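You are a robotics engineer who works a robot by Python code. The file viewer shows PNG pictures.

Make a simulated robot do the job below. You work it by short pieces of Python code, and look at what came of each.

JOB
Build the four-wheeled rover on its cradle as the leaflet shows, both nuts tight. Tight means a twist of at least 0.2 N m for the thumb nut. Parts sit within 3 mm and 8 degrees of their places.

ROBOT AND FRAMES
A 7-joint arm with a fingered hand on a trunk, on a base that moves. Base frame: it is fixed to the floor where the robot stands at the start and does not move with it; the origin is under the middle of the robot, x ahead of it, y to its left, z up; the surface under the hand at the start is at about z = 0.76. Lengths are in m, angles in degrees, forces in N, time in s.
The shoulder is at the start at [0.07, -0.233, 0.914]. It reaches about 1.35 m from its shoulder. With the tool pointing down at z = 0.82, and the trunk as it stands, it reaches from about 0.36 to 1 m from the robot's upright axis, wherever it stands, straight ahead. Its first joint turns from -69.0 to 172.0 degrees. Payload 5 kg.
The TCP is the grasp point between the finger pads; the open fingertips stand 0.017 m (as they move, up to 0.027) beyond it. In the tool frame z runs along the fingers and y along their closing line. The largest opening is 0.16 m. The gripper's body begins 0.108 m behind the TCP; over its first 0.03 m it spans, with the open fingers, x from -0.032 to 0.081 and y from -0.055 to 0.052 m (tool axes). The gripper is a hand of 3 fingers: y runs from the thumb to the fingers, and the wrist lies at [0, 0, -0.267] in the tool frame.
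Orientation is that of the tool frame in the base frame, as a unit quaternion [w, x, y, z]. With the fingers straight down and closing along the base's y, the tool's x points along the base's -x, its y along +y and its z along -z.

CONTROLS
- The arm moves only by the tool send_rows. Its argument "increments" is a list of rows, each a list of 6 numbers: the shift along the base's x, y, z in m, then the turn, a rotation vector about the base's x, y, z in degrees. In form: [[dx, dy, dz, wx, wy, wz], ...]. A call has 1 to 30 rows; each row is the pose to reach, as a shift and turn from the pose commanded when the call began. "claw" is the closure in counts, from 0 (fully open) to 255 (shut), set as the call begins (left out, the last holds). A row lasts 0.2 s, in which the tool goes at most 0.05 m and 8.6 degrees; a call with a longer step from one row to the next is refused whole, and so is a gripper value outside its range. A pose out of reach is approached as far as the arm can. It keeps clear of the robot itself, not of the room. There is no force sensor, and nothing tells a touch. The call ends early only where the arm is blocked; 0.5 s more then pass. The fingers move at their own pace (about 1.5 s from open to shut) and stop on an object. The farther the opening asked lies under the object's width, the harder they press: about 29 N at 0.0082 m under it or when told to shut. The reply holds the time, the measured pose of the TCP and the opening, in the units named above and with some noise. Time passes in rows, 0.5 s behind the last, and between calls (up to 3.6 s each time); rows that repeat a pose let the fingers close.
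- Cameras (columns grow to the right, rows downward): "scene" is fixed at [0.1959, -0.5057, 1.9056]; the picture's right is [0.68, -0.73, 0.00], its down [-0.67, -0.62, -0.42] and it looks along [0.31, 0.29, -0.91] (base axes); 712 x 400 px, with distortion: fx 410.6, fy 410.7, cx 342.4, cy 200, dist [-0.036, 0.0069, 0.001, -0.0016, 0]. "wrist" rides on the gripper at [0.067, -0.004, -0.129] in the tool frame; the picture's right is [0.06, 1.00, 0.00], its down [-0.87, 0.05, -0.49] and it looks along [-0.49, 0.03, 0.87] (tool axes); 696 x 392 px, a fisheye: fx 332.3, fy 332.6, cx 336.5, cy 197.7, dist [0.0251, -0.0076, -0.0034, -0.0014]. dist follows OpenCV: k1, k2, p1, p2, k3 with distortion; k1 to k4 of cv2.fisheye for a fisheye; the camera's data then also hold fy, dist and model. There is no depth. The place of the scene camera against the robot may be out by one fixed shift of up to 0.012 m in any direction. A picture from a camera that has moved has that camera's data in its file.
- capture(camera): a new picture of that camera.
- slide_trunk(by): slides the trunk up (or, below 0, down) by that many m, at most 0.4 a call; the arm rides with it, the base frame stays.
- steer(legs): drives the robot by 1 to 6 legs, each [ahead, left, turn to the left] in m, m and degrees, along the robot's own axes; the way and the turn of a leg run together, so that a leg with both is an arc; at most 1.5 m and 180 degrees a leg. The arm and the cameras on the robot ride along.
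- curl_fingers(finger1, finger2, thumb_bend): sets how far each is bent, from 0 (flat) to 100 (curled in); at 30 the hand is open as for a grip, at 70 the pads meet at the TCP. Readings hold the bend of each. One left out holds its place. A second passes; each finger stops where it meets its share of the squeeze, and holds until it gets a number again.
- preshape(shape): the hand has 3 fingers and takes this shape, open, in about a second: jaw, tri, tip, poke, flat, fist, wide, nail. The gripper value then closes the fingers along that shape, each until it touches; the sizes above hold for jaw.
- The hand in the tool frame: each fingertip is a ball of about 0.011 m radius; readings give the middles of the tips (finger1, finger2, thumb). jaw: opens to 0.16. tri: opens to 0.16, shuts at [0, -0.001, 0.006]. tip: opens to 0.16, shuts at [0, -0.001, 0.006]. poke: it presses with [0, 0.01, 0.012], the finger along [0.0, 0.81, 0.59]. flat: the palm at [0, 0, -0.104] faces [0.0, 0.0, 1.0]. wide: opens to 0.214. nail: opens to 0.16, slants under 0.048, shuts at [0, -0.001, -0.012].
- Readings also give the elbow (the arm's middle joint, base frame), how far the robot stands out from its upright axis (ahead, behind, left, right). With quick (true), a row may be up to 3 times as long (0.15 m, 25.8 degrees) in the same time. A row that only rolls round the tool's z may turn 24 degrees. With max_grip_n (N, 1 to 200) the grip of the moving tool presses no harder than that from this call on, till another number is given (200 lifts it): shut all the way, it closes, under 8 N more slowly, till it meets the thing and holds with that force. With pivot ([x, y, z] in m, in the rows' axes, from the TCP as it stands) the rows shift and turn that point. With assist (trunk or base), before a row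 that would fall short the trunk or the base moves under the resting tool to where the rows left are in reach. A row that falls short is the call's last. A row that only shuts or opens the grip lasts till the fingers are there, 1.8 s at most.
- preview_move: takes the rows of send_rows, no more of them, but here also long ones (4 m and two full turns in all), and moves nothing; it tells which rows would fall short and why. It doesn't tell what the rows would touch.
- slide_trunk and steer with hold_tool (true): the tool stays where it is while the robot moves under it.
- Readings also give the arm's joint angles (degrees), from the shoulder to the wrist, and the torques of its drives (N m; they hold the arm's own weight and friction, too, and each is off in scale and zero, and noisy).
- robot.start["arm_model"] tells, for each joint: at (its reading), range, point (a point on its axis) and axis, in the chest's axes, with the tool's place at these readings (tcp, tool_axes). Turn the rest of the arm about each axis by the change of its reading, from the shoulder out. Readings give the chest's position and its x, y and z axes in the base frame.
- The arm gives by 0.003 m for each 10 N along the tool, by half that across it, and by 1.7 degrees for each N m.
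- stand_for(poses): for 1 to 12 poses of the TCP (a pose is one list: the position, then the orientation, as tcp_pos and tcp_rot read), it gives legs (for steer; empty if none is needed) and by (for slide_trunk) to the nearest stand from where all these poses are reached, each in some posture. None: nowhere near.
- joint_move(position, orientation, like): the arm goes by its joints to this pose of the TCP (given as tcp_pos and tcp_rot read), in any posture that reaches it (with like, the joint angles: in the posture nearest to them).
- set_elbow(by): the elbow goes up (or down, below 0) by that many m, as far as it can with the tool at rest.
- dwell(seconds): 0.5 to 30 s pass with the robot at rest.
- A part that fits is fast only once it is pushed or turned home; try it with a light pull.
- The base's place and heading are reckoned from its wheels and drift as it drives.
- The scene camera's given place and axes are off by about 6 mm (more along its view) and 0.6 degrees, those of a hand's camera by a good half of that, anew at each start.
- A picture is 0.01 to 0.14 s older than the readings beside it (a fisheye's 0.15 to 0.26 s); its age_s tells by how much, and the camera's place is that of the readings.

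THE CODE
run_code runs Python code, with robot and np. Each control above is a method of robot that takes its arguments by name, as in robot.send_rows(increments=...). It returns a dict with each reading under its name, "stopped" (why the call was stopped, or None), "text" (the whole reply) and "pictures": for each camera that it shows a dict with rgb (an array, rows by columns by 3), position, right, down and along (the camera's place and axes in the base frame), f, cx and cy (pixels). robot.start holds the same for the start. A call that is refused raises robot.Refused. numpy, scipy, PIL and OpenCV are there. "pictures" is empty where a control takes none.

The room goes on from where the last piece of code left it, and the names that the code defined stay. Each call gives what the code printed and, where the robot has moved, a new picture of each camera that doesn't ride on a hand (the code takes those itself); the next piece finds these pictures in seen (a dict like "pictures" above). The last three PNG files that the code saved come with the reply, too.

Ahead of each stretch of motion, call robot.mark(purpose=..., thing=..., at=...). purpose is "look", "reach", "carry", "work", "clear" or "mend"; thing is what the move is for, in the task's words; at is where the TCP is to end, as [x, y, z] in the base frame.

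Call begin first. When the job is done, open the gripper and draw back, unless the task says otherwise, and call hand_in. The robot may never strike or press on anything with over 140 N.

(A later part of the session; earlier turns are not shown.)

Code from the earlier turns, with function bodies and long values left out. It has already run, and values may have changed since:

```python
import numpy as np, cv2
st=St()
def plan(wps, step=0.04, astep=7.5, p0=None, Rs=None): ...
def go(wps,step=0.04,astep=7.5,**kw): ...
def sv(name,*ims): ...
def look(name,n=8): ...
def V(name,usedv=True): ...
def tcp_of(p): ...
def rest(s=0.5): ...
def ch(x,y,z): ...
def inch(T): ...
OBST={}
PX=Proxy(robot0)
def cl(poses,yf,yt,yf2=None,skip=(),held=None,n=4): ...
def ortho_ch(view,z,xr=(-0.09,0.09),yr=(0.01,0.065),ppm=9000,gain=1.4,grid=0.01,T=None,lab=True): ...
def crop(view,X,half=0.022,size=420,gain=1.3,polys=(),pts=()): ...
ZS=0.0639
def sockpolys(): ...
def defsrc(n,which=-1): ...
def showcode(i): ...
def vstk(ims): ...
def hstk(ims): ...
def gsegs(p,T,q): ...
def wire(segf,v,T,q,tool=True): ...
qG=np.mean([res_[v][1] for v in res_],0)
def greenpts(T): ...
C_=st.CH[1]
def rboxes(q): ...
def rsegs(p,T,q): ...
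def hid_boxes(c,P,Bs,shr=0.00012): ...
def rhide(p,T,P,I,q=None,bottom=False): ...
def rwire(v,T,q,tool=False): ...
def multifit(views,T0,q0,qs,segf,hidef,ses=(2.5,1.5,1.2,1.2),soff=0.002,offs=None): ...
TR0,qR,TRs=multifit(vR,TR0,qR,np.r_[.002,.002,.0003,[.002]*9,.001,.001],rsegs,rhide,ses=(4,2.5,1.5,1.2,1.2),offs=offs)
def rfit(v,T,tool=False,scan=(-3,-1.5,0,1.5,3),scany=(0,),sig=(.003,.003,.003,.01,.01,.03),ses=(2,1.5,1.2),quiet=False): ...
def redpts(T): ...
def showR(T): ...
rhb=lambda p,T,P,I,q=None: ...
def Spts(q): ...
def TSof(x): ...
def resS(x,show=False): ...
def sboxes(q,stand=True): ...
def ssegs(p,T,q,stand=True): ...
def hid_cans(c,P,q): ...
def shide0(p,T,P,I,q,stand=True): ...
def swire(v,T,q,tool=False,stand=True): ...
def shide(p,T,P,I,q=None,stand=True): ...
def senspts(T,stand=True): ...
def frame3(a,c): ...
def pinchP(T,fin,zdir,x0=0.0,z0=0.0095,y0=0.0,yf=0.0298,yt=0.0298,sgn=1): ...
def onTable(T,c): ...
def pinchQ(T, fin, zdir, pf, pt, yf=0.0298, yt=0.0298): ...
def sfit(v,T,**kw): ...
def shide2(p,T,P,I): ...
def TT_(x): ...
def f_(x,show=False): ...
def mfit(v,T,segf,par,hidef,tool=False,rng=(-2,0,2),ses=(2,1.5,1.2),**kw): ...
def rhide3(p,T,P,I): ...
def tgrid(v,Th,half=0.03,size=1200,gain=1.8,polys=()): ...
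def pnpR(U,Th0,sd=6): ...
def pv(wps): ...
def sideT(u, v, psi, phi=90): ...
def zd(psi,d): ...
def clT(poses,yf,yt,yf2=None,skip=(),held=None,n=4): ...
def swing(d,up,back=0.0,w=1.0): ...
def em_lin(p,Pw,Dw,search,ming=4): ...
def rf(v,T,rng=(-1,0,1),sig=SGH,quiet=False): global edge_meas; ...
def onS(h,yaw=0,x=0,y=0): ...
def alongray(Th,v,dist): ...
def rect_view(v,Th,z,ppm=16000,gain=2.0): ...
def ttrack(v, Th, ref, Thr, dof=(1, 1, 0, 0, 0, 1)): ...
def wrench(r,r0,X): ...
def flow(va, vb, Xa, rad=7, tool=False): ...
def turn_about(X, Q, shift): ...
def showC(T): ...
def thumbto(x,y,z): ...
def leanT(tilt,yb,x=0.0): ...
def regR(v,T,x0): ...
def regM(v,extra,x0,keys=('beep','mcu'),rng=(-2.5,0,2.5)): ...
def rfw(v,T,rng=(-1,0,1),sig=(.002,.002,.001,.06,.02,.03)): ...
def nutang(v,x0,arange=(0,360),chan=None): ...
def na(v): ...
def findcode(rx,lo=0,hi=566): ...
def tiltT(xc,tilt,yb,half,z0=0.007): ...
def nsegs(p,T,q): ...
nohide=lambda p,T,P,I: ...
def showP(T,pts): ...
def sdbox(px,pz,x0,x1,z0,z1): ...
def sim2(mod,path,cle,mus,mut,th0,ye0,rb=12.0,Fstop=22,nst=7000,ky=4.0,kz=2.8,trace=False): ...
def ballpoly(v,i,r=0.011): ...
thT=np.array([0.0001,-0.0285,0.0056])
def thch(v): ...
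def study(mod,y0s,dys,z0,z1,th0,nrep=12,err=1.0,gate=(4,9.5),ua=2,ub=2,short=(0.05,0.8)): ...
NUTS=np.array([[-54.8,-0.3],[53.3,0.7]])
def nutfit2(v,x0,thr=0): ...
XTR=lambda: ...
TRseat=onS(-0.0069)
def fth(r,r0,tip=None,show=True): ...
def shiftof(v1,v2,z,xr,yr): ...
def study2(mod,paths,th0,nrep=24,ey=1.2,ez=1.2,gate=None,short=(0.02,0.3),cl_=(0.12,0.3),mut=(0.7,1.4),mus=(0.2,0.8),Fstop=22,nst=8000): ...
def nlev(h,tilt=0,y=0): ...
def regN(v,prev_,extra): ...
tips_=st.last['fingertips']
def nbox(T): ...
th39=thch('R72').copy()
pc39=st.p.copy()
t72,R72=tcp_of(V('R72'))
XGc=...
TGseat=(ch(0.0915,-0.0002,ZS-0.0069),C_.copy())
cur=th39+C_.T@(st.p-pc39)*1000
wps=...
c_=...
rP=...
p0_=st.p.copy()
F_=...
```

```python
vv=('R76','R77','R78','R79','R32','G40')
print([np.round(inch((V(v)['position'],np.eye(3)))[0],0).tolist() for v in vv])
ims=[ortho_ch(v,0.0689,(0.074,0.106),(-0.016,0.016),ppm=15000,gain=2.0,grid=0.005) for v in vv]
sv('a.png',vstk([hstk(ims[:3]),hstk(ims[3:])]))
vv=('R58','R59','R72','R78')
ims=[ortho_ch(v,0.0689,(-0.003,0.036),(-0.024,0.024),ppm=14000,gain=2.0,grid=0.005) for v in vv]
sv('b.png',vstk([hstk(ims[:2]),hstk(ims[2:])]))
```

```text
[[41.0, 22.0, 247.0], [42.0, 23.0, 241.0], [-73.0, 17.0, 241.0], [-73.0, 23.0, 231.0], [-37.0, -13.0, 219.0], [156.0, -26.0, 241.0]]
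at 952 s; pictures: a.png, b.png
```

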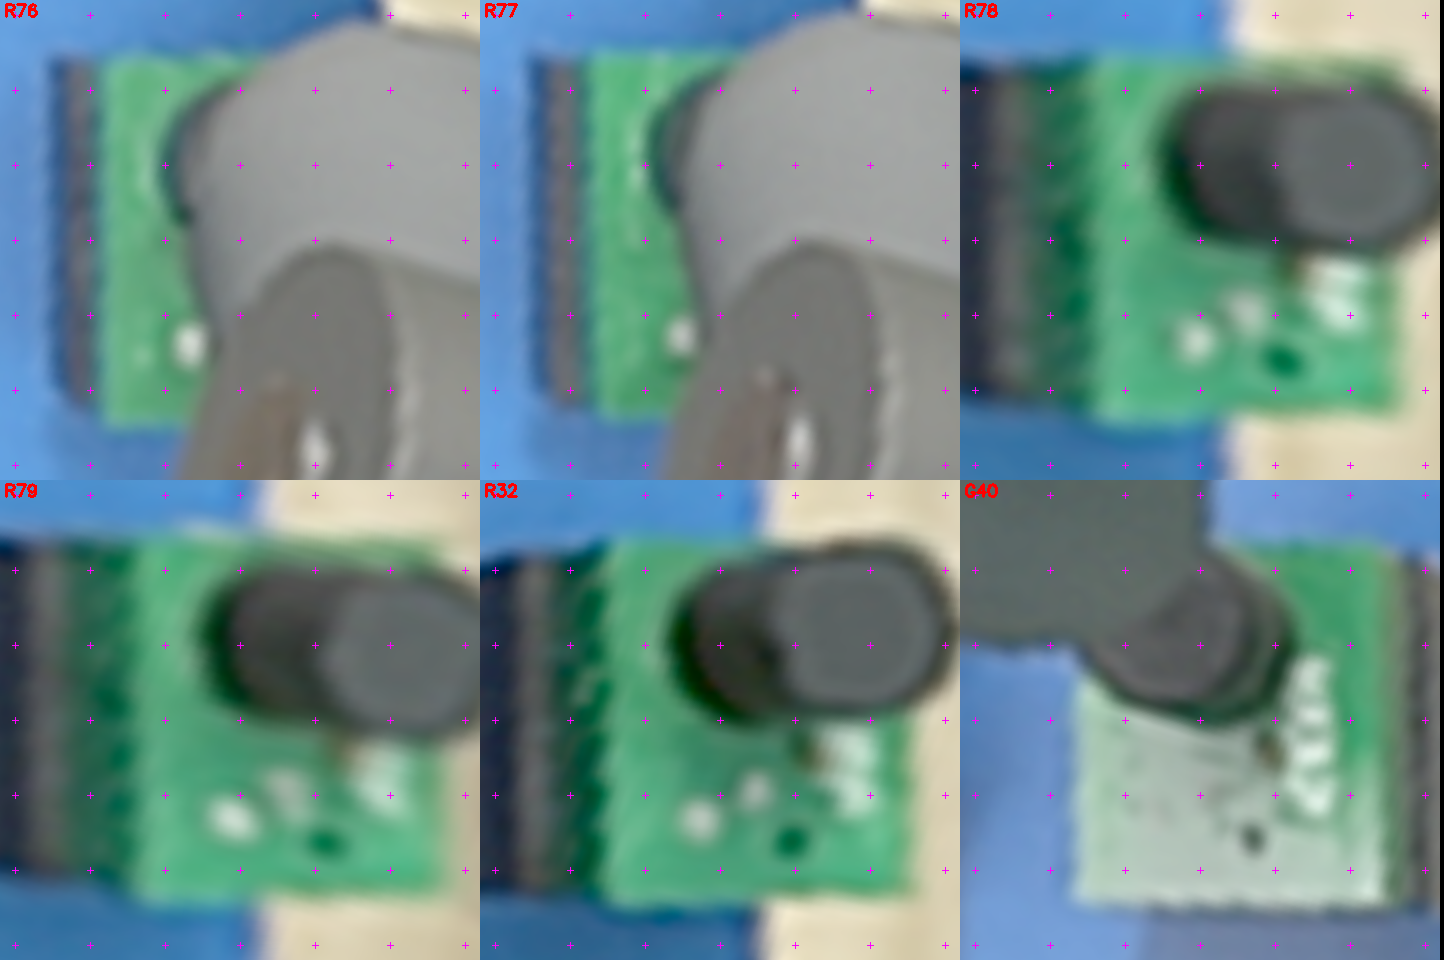

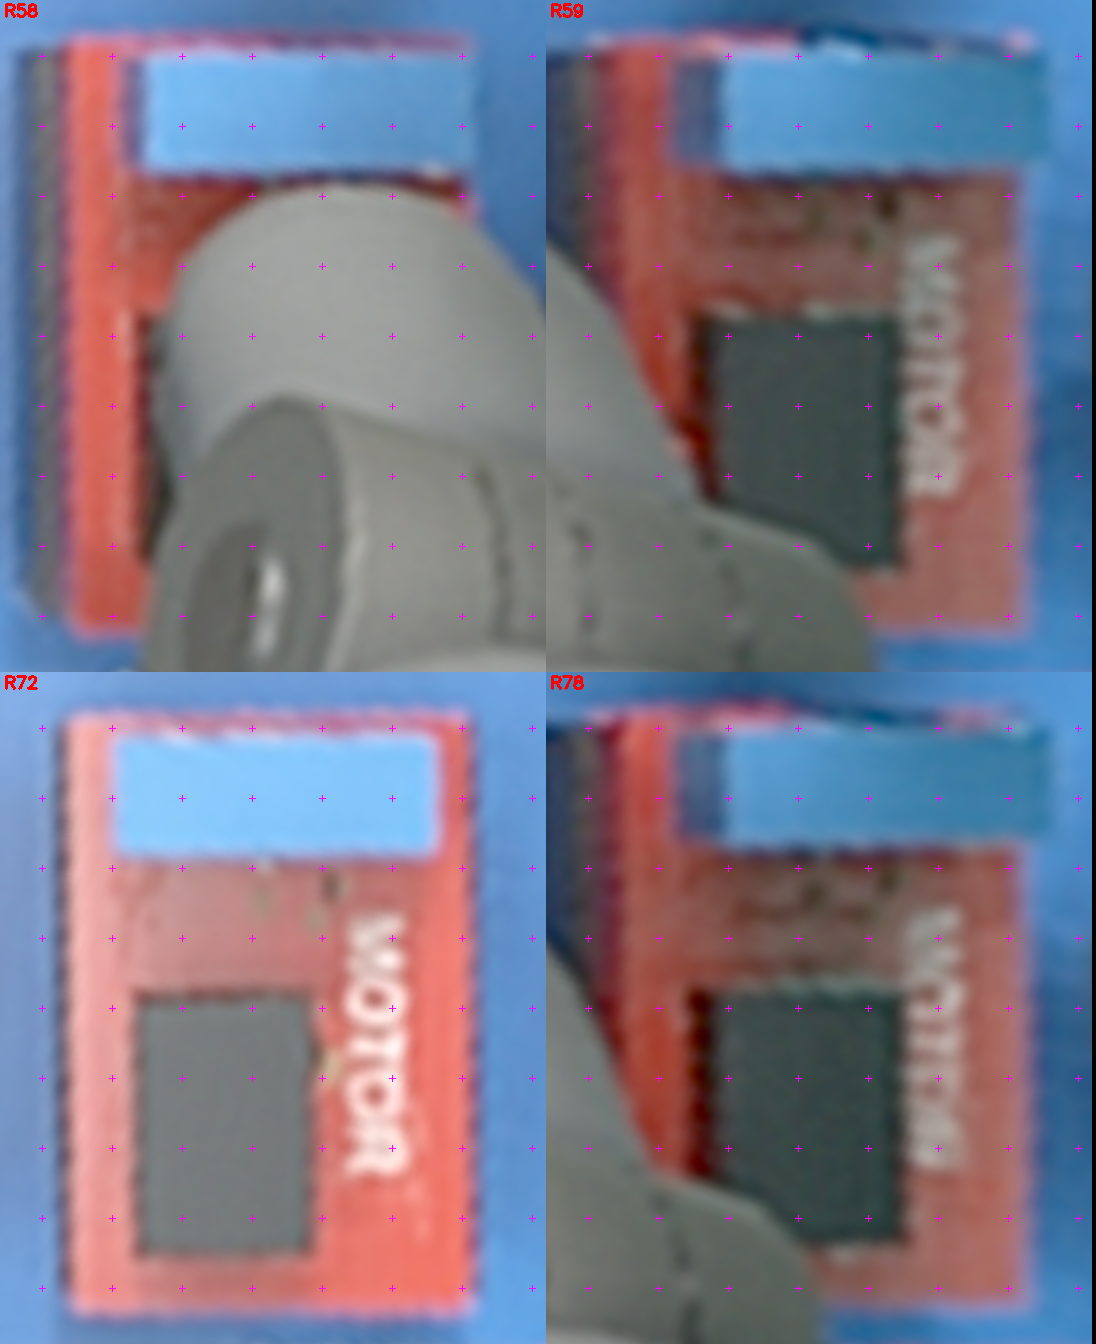

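```python
def depthfix(v):
    A=[nutfit2(v,n_) for n_ in NUTS]
    if any(a is None for a in A): return None
    d=np.linalg.norm(A[1][0]-A[0][0]); h=inch((V(v)['position'],np.eye(3)))[0][2]-70.7; return h*(108.07/d-1)
for v in('R48','R49','R50','R56','R57','R58','R60','R61','R62','R69','R70','R79','R77'):
    t,Rv_=tcp_of(V(v)); X=inch((t+Rv_@thT,Rv_))[0]; t2,R2=tcp_of(V(v,False)); X2=inch((t2+R2@thT,R2))[0]; dz=depthfix(v)
    print(v,'reg',X,'reading z',X2[2],'nut-scale z',None if dz is None else round(X[2]+dz,1))
```

```text
R48 reg [14.7  0.1 93.3] reading z 95.1 nut-scale z 93.4
R49 reg [15.2  2.8 92.6] reading z 92.3 nut-scale z 93.0
R50 reg [14.5 -0.4 92.4] reading z 94.3 nut-scale z 92.5
R56 reg [14.1 -7.  95.4] reading z 94.9 nut-scale z 95.3
R57 reg [13.7 -1.5 93.1] reading z 93.8 nut-scale z 93.3
R58 reg [14.  -1.2 89.9] reading z 90.9 nut-scale z 90.0
R60 reg [-19.7  -1.4  92.2] reading z 94.3 nut-scale z 92.3
R61 reg [-19.8  -4.1  90.6] reading z 91.9 nut-scale z 90.4
R62 reg [-18.9  -5.4  87.3] reading z 90.0 nut-scale z 87.7
R69 reg [-19.4   2.2  86.5] reading z 88.1 nut-scale z 86.5
R70 reg [-19.3   2.5  83. ] reading z 84.1 nut-scale z 83.1
R79 reg [-22.4   2.2  81.9] reading z 83.6 nut-scale z 81.9
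R77 reg [92.   2.9 92.6] reading z 93.3 nut-scale z None
at 952 s; pictures: none, as the robot has not moved
```

```python
for n in ['thumbto','fth','thch','go','gov','send','rest','look','regN','cl']:
    try: print(defsrc(n)); print('-----')
    except Exception as e: print(n,e)
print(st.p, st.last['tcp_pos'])
```

```text
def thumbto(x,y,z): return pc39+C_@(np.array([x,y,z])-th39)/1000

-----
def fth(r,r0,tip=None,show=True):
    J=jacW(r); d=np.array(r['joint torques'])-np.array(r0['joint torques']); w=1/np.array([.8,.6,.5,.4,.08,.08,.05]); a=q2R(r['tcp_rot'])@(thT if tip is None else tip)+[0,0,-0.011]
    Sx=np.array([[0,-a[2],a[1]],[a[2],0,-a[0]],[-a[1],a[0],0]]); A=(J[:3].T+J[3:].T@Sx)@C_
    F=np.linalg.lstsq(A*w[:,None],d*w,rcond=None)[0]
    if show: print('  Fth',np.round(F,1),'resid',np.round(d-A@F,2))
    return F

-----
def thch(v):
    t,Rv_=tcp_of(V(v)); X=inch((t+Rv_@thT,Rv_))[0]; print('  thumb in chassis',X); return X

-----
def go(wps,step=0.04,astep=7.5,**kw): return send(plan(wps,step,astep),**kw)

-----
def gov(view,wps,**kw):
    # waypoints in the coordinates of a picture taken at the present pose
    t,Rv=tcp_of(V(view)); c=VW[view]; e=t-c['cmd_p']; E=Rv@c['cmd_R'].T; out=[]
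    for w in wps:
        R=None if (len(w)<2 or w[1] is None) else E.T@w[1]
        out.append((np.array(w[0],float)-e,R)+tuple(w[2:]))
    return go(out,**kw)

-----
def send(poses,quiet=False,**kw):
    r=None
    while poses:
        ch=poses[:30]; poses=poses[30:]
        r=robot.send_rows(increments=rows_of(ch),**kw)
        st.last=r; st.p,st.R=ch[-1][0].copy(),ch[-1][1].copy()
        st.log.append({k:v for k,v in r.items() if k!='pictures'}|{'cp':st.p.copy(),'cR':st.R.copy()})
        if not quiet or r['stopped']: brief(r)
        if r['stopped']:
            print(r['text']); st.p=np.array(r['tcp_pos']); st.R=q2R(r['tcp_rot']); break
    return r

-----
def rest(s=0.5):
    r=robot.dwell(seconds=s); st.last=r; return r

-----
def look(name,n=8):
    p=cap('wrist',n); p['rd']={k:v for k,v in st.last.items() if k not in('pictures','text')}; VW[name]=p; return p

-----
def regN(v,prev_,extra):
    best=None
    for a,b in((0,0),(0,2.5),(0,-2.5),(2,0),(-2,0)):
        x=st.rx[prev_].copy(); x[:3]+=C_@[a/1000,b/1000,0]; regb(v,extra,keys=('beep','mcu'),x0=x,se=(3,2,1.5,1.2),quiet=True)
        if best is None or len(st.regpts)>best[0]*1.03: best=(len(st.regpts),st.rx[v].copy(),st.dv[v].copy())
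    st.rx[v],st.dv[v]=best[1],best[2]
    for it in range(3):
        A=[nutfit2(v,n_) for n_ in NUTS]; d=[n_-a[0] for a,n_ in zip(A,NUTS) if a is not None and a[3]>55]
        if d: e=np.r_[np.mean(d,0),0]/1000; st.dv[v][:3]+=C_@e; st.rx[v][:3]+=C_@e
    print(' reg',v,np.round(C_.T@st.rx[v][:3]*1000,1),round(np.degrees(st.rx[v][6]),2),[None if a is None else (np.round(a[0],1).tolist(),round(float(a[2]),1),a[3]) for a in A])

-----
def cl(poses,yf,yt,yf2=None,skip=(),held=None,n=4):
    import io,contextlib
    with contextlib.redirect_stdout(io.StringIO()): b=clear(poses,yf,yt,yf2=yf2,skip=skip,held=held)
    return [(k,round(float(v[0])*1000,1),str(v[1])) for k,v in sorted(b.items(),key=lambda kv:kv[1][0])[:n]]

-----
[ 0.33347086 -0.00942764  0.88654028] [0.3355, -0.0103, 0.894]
at 952 s; pictures: none, as the robot has not moved
```

```python
print(defsrc('showcode')); print(defsrc('findcode'))
r_=findcode(r"R7[2-9]")
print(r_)
```

```text
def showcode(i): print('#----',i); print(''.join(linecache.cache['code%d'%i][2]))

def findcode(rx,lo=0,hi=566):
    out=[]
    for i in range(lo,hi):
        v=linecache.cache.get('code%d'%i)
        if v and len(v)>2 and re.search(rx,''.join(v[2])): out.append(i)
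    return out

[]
at 952 s; pictures: none, as the robot has not moved
```

```python
r_=findcode(r"'R7[2-9]'",0,2000)
print(r_)
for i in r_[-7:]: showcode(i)
```

```text
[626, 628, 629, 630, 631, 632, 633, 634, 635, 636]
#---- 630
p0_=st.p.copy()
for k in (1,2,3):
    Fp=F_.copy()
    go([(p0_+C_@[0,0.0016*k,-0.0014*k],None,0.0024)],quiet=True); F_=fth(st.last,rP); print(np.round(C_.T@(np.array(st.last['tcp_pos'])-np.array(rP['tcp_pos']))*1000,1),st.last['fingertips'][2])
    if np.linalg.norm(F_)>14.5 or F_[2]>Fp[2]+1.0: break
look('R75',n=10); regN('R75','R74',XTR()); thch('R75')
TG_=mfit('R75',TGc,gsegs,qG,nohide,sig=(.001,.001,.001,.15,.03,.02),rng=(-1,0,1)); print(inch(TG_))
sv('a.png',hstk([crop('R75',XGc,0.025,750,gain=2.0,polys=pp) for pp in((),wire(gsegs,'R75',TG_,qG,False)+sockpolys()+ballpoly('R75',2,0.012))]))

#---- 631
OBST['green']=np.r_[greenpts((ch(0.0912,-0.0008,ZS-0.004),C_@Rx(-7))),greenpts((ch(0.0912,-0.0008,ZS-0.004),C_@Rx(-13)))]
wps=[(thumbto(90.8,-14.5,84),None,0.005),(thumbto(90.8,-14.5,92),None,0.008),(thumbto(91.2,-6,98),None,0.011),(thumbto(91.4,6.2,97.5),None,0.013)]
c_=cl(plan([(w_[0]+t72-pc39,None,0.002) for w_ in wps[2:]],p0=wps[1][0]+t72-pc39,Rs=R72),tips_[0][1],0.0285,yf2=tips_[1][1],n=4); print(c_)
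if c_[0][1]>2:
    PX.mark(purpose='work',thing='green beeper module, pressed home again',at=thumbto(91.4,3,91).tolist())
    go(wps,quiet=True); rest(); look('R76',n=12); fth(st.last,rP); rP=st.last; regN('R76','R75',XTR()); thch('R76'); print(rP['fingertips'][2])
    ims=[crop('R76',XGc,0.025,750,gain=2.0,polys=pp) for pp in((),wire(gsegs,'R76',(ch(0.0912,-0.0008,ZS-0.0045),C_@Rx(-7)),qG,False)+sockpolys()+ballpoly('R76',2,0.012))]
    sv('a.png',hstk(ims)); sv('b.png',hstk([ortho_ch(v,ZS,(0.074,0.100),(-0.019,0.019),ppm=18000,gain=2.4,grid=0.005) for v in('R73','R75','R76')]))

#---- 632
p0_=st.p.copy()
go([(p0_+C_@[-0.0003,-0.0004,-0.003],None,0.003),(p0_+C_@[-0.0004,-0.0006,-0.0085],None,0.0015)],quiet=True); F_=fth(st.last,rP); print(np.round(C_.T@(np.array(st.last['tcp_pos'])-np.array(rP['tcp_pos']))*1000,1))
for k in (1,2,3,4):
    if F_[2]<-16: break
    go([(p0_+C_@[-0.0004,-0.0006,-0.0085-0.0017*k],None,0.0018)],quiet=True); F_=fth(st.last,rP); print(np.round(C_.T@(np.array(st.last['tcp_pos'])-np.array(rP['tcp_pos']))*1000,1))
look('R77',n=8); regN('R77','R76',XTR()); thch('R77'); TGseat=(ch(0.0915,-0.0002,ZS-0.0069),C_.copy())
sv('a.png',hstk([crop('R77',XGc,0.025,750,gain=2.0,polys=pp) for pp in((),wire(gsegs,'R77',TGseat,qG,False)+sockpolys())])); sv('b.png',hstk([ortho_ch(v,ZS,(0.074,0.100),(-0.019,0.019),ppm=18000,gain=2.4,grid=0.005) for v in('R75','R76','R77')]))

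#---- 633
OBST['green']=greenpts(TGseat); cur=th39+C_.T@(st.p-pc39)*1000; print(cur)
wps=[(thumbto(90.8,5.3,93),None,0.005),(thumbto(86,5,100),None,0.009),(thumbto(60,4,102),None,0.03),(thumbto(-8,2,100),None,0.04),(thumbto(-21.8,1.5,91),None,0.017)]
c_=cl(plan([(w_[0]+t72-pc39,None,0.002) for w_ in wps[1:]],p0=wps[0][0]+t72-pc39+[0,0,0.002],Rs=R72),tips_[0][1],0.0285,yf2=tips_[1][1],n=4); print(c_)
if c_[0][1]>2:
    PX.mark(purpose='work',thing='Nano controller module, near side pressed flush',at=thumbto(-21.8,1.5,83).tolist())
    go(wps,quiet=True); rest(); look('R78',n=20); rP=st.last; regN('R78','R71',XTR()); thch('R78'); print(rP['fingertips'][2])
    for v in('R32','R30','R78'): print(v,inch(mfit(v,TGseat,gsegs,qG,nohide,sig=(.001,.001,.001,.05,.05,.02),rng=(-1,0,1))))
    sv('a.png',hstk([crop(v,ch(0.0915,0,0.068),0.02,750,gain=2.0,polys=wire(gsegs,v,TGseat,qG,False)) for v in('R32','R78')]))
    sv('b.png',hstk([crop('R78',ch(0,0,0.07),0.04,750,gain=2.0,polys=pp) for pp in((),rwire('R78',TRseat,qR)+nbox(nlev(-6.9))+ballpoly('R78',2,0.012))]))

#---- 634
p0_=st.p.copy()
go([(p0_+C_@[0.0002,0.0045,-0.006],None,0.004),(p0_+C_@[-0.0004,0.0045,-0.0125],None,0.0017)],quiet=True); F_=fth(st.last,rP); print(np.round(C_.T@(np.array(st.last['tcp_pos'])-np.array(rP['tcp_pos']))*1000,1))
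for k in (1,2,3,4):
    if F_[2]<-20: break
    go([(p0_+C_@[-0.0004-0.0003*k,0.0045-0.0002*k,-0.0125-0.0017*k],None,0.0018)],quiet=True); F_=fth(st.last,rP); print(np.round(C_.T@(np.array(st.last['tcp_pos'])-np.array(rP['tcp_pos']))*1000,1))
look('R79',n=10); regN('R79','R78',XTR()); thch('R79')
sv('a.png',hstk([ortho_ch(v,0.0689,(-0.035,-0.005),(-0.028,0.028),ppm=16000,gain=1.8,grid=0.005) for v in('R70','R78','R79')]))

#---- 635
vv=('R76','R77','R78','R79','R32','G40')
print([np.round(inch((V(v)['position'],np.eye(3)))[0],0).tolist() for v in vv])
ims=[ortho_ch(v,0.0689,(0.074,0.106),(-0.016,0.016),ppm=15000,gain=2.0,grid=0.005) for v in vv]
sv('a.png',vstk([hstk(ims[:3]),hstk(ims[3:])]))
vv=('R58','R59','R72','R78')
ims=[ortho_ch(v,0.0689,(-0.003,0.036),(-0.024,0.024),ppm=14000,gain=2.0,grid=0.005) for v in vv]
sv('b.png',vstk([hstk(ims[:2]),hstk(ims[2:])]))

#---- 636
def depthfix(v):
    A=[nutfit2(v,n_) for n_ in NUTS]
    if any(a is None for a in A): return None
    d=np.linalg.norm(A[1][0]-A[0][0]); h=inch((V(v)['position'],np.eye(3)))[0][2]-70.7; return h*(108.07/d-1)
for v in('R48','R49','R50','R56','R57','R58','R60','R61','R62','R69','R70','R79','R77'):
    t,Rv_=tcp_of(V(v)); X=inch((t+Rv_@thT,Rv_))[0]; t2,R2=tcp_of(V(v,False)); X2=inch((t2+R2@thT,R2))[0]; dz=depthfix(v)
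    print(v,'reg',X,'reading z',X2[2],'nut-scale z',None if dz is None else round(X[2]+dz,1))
at 952 s; pictures: none, as the robot has not moved
```

```python
from PIL import Image
im=V('R79')['rgb']; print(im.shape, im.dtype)
sv('a.png',cv2.resize(np.clip(im.astype(float)*1.5,0,255).astype(np.uint8),None,fx=2.2,fy=2.2,interpolation=cv2.INTER_CUBIC))
print(defsrc('XTR')); print(defsrc('nutfit2')); print(defsrc('crop')); print(defsrc('ortho_ch')); print(defsrc('plan'))
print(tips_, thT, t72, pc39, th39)
```

```text
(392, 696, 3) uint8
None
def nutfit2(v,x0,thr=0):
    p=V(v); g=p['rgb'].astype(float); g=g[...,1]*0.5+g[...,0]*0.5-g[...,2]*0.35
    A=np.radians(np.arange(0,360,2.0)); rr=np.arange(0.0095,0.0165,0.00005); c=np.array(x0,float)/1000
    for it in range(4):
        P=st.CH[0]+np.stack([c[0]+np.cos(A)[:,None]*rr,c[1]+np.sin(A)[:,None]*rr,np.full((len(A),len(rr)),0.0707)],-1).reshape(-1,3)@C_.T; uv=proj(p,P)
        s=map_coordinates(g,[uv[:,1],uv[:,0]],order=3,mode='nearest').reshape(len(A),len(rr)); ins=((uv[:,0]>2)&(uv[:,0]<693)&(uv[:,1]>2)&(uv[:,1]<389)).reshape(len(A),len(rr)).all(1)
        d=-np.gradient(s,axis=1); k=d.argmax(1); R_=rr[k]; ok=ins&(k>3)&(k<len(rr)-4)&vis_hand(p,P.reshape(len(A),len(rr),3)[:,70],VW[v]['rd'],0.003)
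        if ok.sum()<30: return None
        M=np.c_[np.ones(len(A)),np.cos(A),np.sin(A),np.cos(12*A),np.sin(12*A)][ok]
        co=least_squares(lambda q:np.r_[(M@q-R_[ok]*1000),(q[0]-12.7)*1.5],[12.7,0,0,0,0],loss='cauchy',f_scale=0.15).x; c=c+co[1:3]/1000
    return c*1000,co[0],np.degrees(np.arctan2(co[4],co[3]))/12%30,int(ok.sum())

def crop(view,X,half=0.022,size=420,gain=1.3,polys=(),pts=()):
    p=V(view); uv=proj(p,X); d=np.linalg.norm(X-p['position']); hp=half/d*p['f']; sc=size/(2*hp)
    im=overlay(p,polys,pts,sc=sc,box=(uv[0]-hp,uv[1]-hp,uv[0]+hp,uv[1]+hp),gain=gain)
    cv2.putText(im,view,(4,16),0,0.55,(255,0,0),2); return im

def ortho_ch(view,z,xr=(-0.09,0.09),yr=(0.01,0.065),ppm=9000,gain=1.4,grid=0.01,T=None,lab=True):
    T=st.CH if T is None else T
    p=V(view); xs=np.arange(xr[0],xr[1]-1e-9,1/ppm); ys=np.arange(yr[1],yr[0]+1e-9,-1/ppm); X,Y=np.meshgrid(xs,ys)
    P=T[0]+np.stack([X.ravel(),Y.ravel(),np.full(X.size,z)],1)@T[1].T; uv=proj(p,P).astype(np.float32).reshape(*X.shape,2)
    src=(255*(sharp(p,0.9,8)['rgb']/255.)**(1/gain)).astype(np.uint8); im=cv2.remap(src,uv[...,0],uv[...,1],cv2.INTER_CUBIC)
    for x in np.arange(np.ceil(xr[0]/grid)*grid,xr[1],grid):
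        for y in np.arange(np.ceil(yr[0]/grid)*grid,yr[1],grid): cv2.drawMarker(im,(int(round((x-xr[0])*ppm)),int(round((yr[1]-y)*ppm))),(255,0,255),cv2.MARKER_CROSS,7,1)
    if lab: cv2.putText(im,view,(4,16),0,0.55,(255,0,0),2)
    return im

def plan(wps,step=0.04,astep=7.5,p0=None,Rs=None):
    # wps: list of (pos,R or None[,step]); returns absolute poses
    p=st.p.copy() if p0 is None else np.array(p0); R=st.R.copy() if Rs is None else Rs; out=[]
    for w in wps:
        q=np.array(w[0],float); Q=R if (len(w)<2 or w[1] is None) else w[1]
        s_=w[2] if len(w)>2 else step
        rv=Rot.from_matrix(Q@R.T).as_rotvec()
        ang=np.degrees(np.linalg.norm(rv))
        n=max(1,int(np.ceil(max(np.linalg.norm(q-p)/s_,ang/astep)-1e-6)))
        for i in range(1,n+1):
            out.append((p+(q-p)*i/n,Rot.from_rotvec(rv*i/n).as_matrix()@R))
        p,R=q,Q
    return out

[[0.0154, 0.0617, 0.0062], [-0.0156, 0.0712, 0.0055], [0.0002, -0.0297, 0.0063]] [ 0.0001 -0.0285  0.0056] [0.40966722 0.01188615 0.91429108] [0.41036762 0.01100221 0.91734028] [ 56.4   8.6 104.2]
at 952 s; pictures: a.png
```

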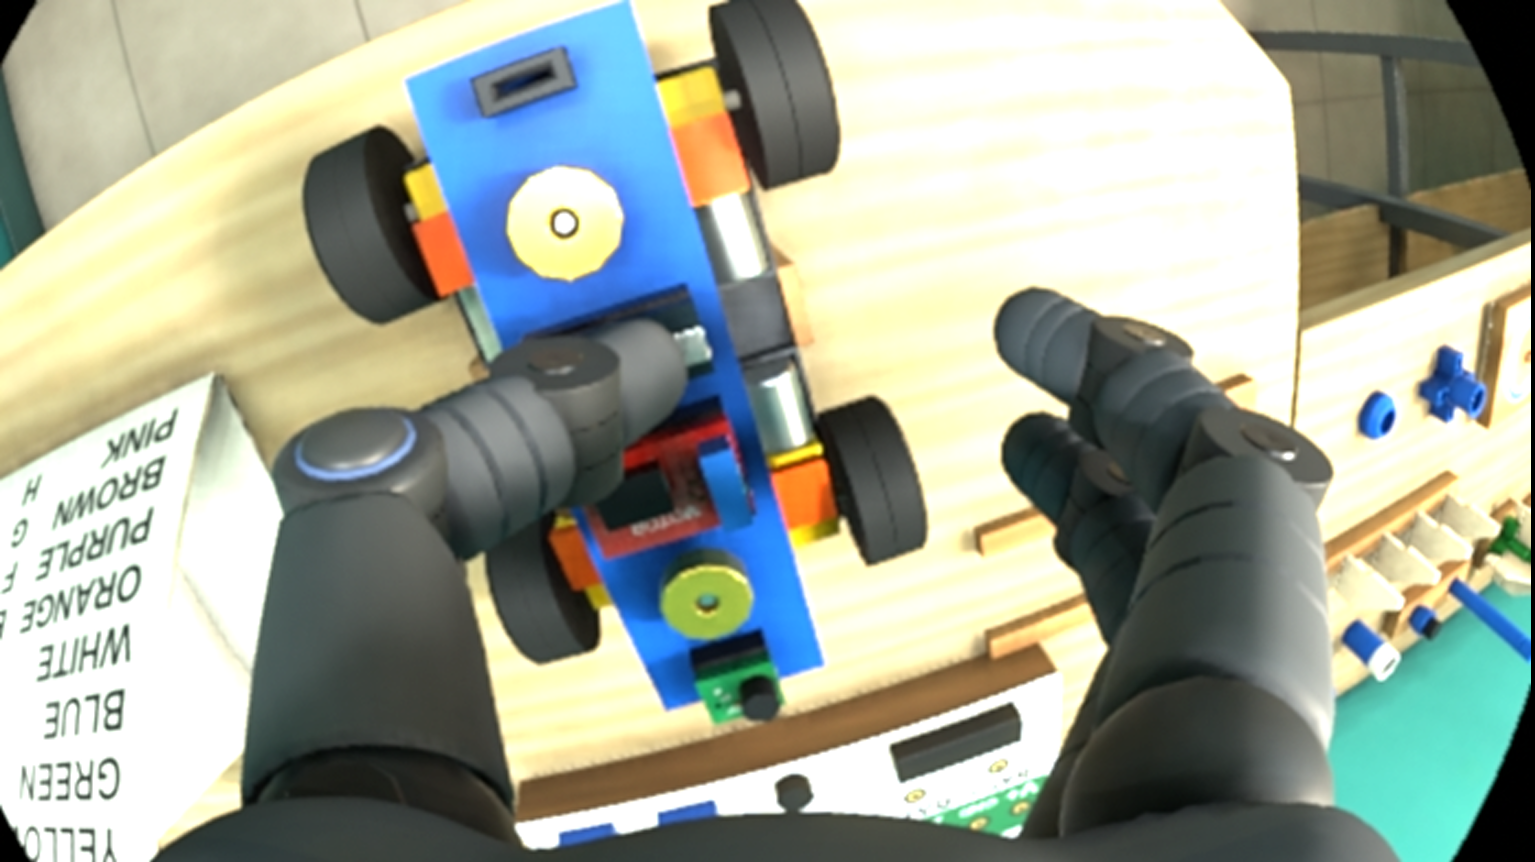

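```python
r_=findcode(r"'R7[01]'",0,630); print(r_)
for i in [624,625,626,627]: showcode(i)
```

```text
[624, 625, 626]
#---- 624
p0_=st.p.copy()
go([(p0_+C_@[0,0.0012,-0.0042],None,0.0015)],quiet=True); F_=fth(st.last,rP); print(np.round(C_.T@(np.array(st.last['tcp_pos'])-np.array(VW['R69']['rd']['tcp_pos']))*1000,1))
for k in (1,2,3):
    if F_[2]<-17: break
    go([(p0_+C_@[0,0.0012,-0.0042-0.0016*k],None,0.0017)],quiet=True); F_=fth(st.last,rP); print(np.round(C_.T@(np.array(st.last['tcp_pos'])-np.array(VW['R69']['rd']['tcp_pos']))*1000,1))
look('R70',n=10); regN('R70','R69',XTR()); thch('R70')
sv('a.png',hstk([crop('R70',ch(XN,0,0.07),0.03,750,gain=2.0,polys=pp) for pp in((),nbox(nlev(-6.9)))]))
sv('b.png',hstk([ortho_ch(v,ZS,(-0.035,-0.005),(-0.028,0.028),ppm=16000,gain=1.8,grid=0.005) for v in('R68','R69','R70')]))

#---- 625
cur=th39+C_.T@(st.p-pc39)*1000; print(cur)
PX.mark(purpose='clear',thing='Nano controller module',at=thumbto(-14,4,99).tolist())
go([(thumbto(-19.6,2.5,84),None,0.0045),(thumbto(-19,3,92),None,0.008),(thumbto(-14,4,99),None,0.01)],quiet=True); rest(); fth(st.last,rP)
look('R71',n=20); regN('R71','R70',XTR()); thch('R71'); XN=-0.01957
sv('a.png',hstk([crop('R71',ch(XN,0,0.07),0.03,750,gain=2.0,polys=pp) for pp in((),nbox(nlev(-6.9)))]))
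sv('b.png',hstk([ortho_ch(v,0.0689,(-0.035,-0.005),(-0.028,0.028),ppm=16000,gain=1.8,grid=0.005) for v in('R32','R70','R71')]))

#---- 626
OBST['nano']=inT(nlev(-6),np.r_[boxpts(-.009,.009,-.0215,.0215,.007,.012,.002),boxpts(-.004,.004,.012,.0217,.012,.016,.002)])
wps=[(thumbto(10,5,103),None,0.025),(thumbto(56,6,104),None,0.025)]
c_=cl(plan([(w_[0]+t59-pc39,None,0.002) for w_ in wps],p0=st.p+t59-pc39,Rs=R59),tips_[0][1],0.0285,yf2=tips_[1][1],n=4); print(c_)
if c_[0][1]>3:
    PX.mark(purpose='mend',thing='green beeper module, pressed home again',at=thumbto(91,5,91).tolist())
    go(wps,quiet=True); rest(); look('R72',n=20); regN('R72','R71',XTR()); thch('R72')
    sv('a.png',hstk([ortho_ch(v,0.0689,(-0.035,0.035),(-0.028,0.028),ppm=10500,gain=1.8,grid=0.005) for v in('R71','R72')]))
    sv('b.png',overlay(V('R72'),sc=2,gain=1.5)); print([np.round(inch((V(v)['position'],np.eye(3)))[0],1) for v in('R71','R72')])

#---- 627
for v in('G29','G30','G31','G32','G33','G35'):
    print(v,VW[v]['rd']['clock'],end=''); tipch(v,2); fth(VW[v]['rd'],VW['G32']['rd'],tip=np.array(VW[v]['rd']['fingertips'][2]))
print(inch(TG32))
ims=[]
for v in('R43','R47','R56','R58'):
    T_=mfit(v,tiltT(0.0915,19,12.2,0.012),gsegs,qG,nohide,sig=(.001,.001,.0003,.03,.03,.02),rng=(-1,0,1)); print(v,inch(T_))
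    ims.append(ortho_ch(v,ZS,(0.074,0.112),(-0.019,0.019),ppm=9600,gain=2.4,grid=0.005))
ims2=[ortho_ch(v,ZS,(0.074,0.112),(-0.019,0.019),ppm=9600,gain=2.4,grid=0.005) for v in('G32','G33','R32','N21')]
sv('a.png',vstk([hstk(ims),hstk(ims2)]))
at 952 s; pictures: none, as the robot has not moved
```

```python
cur=th39+C_.T@(st.p-pc39)*1000; print(cur, inch(TRseat))
wps=[(thumbto(-22,4,84),None,0.005),(thumbto(-21,3,93),None,0.009),(thumbto(-10,3.5,98),None,0.013),(thumbto(5,4.3,98),None,0.016),(thumbto(12.8,4.3,94.5),None,0.009)]
c_=cl(plan([(w_[0]+t72-pc39,None,0.002) for w_ in wps[2:]],p0=wps[1][0]+t72-pc39+[0,0,0.002],Rs=R72),tips_[0][1],0.0285,yf2=tips_[1][1],n=4); print(c_)
if c_[0][1]>2:
    PX.mark(purpose='work',thing='red motor driver module, pressed home',at=thumbto(12.8,4.3,88).tolist())
    go(wps,quiet=True); rest(); look('R80',n=20); fth(st.last,rP); rP=st.last; regN('R80','R78',XTR()); thch('R80'); print(rP['fingertips'][2], depthfix('R80'))
    sv('a.png',hstk([crop('R80',ch(0.014,0,0.07),0.04,750,gain=2.0,polys=pp) for pp in((),rwire('R80',TRseat,qR)+nbox(nlev(-6.9))+ballpoly('R80',2,0.012))]))
    sv('b.png',hstk([ortho_ch(v,0.0689,(-0.035,-0.005),(-0.028,0.028),ppm=16000,gain=1.8,grid=0.005) for v in('R32','R72','R80')]))
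```

```text
[-23.1   5.4  73.4] (array([16.2,  0. , 57. ]), array([0., 0., 0.]))
[('red', 7.3, 'thtip'), ('nano', 12.5, 'thtip'), ('sock', 19.4, 'thtip'), ('nutN', 22.2, 'thtip')]
  Fth [ 0.5 -0.3  1.8] resid [ 0.85  0.71 -0.46  0.26  0.03 -0.02  0.06]
 reg R80 [-4.  -0.3 -1.2] -0.03 [([-54.6, -0.4], 18.0, 180), ([53.1, 0.8], 17.8, 131)]
  thumb in chassis [12.7  3.2 95. ]
[-0.0001, -0.0283, 0.006] 0.487952571058202
at 954 s; pictures: scene, a.png, b.png
```

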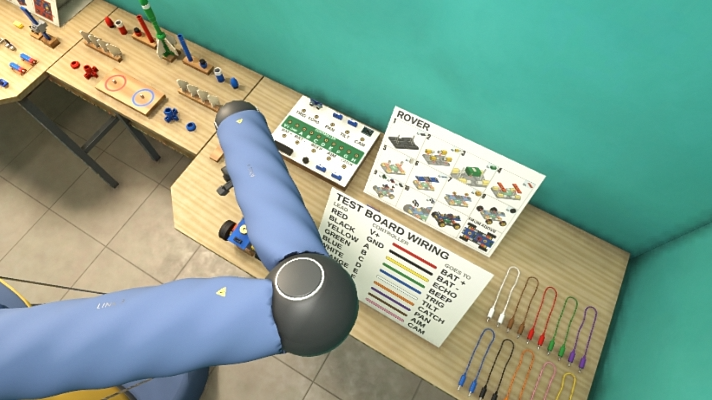

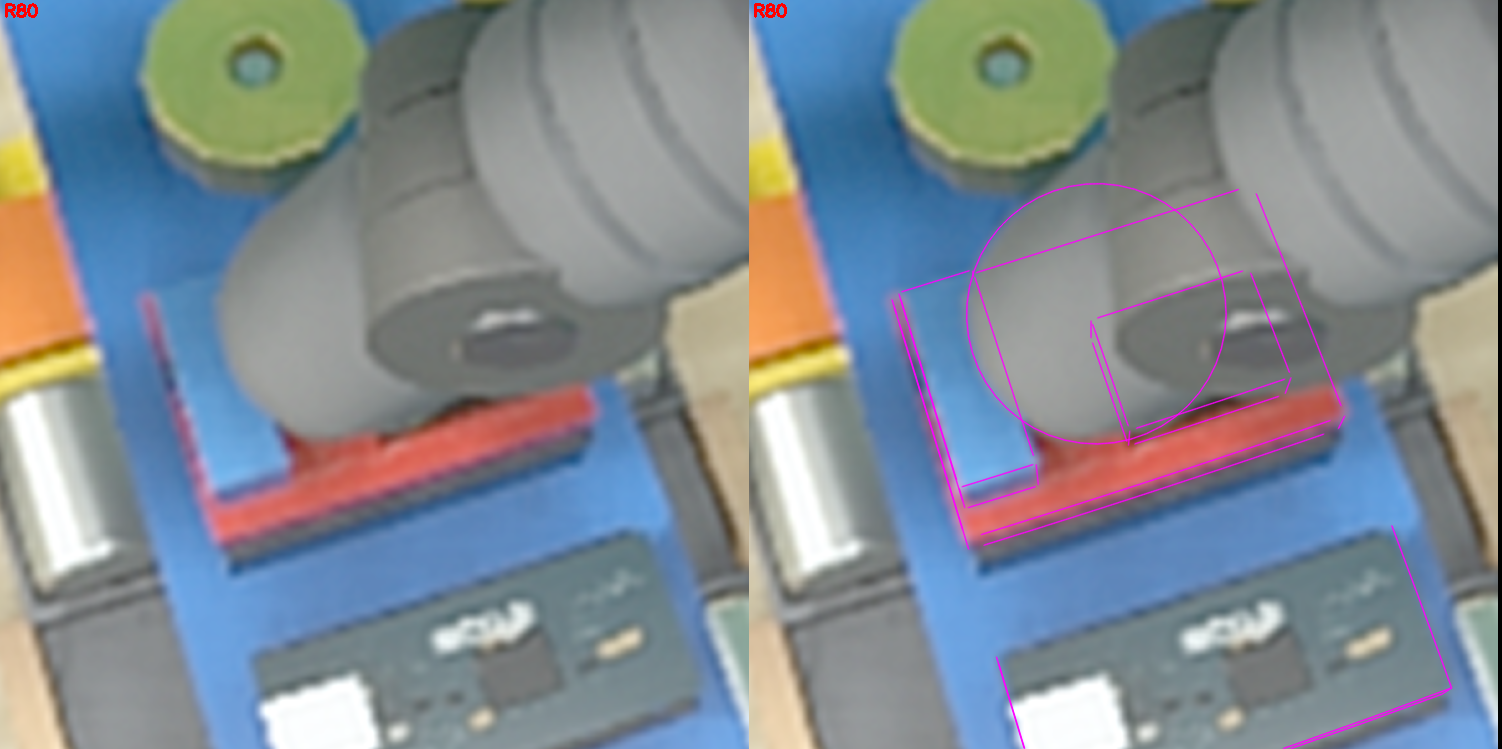

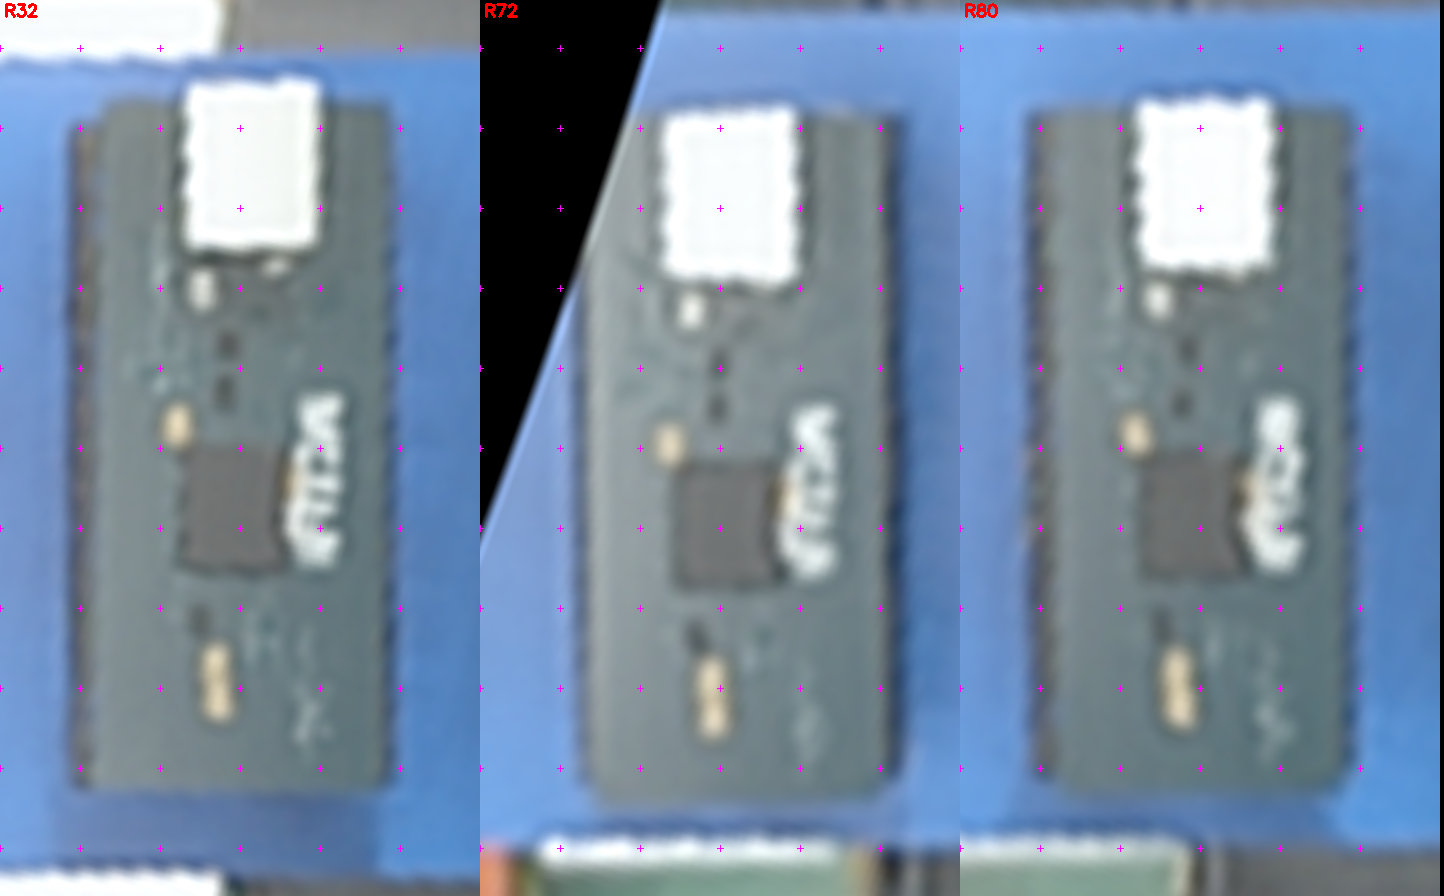

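```python
p0_=st.p.copy(); t0_=np.array(rP['tcp_pos'])
def rep(): 
    F=fth(st.last,rP); print('   d',np.round(C_.T@(np.array(st.last['tcp_pos'])-t0_)*1000,1),st.last['fingertips'][2]); return F
go([(p0_+C_@[0.0006,-0.0010,-0.0035],None,0.004),(p0_+C_@[0.0006,-0.0010,-0.0095],None,0.002)],quiet=True); F_=rep()
for k in (1,2,3,4,5):
    if F_[2]<-23: break
    go([(p0_+C_@[0.0006-0.0002*k,-0.0010,-0.0095-0.0019*k],None,0.002)],quiet=True); F_=rep()
look('R81',n=10); regN('R81','R80',XTR()); thch('R81'); print(depthfix('R81'))
sv('a.png',hstk([crop('R81',ch(0.014,0,0.07),0.04,750,gain=2.0,polys=pp) for pp in((),rwire('R81',TRseat,qR)+nbox(nlev(-6.9))+ballpoly('R81',2,0.012))]))
sv('b.png',hstk([ortho_ch(v,0.0689,(-0.003,0.036),(-0.028,0.028),ppm=13000,gain=1.8,grid=0.005) for v in('R58','R80','R81')]))
```

```text
Fth [  2.9   2.  -13.1] resid [ 0.24 -0.41 -0.19 -0.37 -0.    0.03 -0.03]
   d [-0.6 -0.9 -4.5] [-0.0001, -0.0283, 0.006]
  Fth [  3.1   3.  -16.5] resid [ 0.12 -0.5  -0.13 -0.45 -0.01  0.04 -0.03]
   d [-0.6 -0.8 -4.9] [-0.0001, -0.0266, 0.0048]
  Fth [  3.8   4.  -21.1] resid [ 0.15 -0.14 -0.17 -0.6   0.    0.06 -0.03]
   d [-0.3 -2.2 -5.5] [-0.0001, -0.0266, 0.0048]
  Fth [  4.9   4.4 -24.8] resid [ 0.24 -0.36 -0.22 -0.59 -0.    0.05 -0.03]
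   d [-0.4 -2.5 -5.9] [-0.0001, -0.0266, 0.0048]
 reg R81 [-2.9 -0.3 -2.1] 0.0 [([-54.6, -0.4], 18.3, 157), ([53.1, 0.8], 17.8, 143)]
  thumb in chassis [12.6  0.7 89.6]
0.4719348338790404
at 957 s; pictures: scene, a.png, b.png
```

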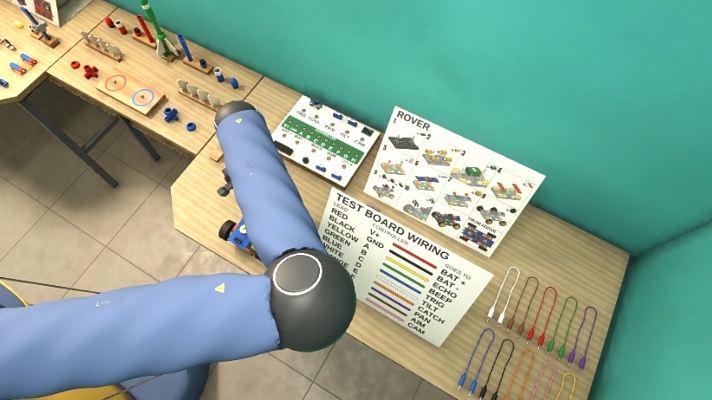

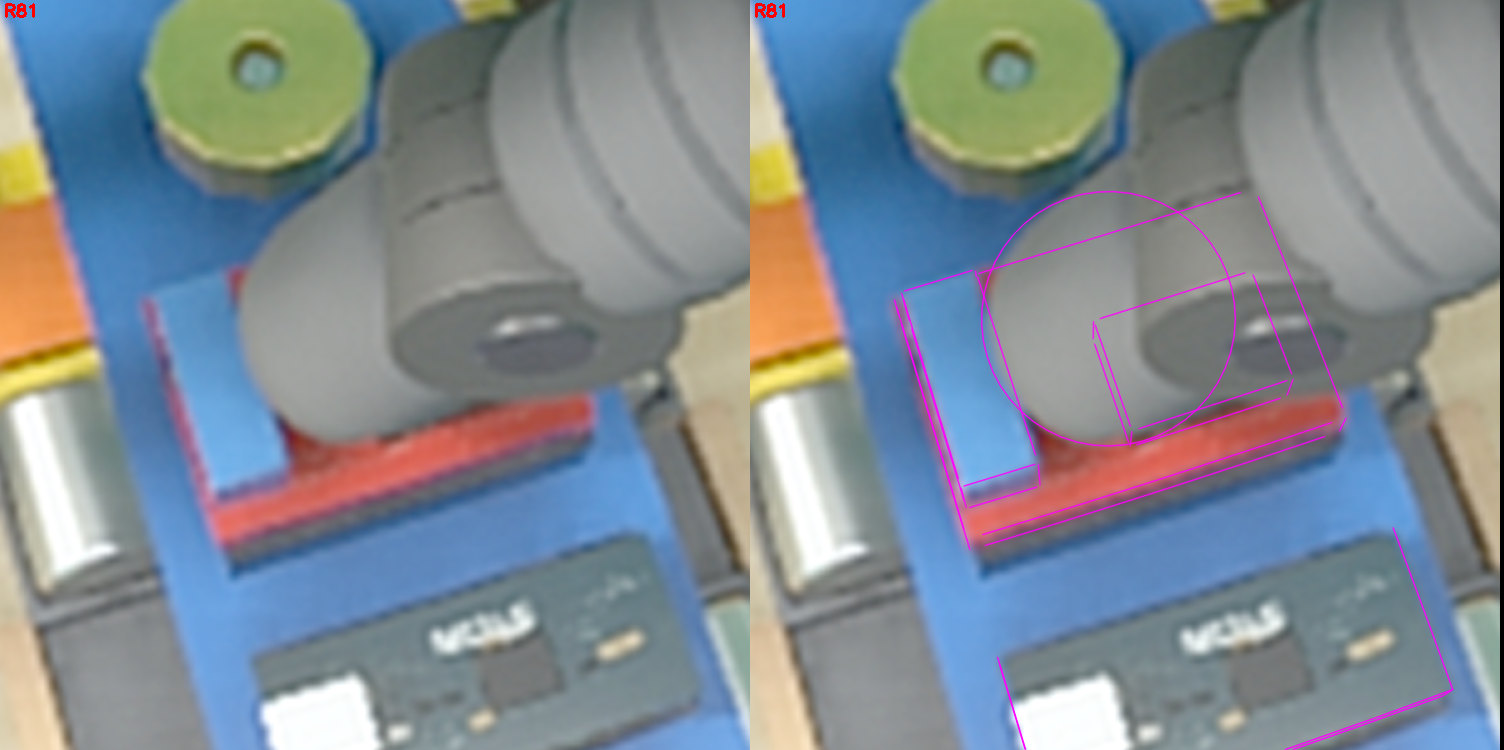

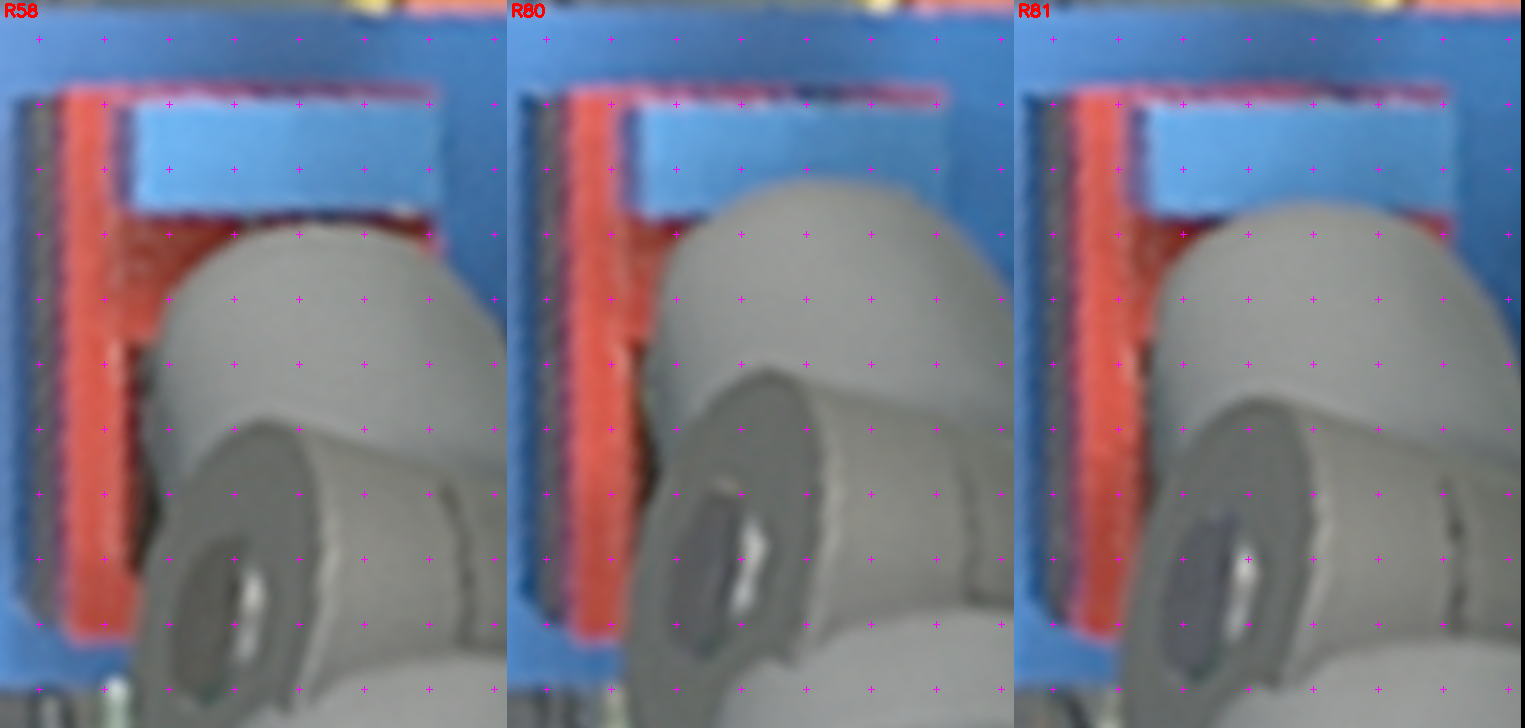

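```python
cur=th39+C_.T@(st.p-pc39)*1000; print(cur)
wps=[(thumbto(12.8,3.6,91),None,0.006),(thumbto(16,4,99),None,0.009),(thumbto(35,5,101),None,0.02),(thumbto(78,6,101),None,0.045),(thumbto(89.7,6.4,96.5),None,0.013)]
c_=cl(plan([(w_[0]+t72-pc39,None,0.002) for w_ in wps[2:]],p0=wps[1][0]+t72-pc39,Rs=R72),tips_[0][1],0.0285,yf2=tips_[1][1],n=4); print(c_)
if c_[0][1]>2:
    PX.mark(purpose='work',thing='green beeper module, pressed home',at=thumbto(89.7,6.4,91).tolist())
    go(wps,quiet=True); rest(); look('R82',n=20); fth(st.last,rP); rP=st.last; regN('R82','R76',XTR()); thch('R82'); print(rP['fingertips'][2], depthfix('R82'))
    sv('a.png',hstk([crop('R82',XGc,0.025,750,gain=2.0,polys=pp) for pp in((),wire(gsegs,'R82',TGseat,qG,False)+sockpolys()+ballpoly('R82',2,0.012))]))
    sv('b.png',hstk([crop('R82',ch(0.016,0,0.07),0.035,750,gain=2.0,polys=pp) for pp in((),rwire('R82',TRseat,qR))]))
```

```text
[12.8  3.3 79.3]
[('green', 8.0, 'thtip'), ('red', 11.7, 'thtip'), ('nutF', 19.4, 'thtip'), ('sock', 21.4, 'thtip')]
  Fth [ 0.4 -0.8  5.8] resid [ 1.8   0.13 -1.46 -1.22  0.04  0.12 -0.03]
 reg R82 [-4.8 -2.7 -2.4] -0.01 [None, ([53.3, 0.7], 17.4, 180)]
  thumb in chassis [90.   5.7 96.5]
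[0.0003, -0.029, 0.006] None
at 959 s; pictures: scene, a.png, b.png
```

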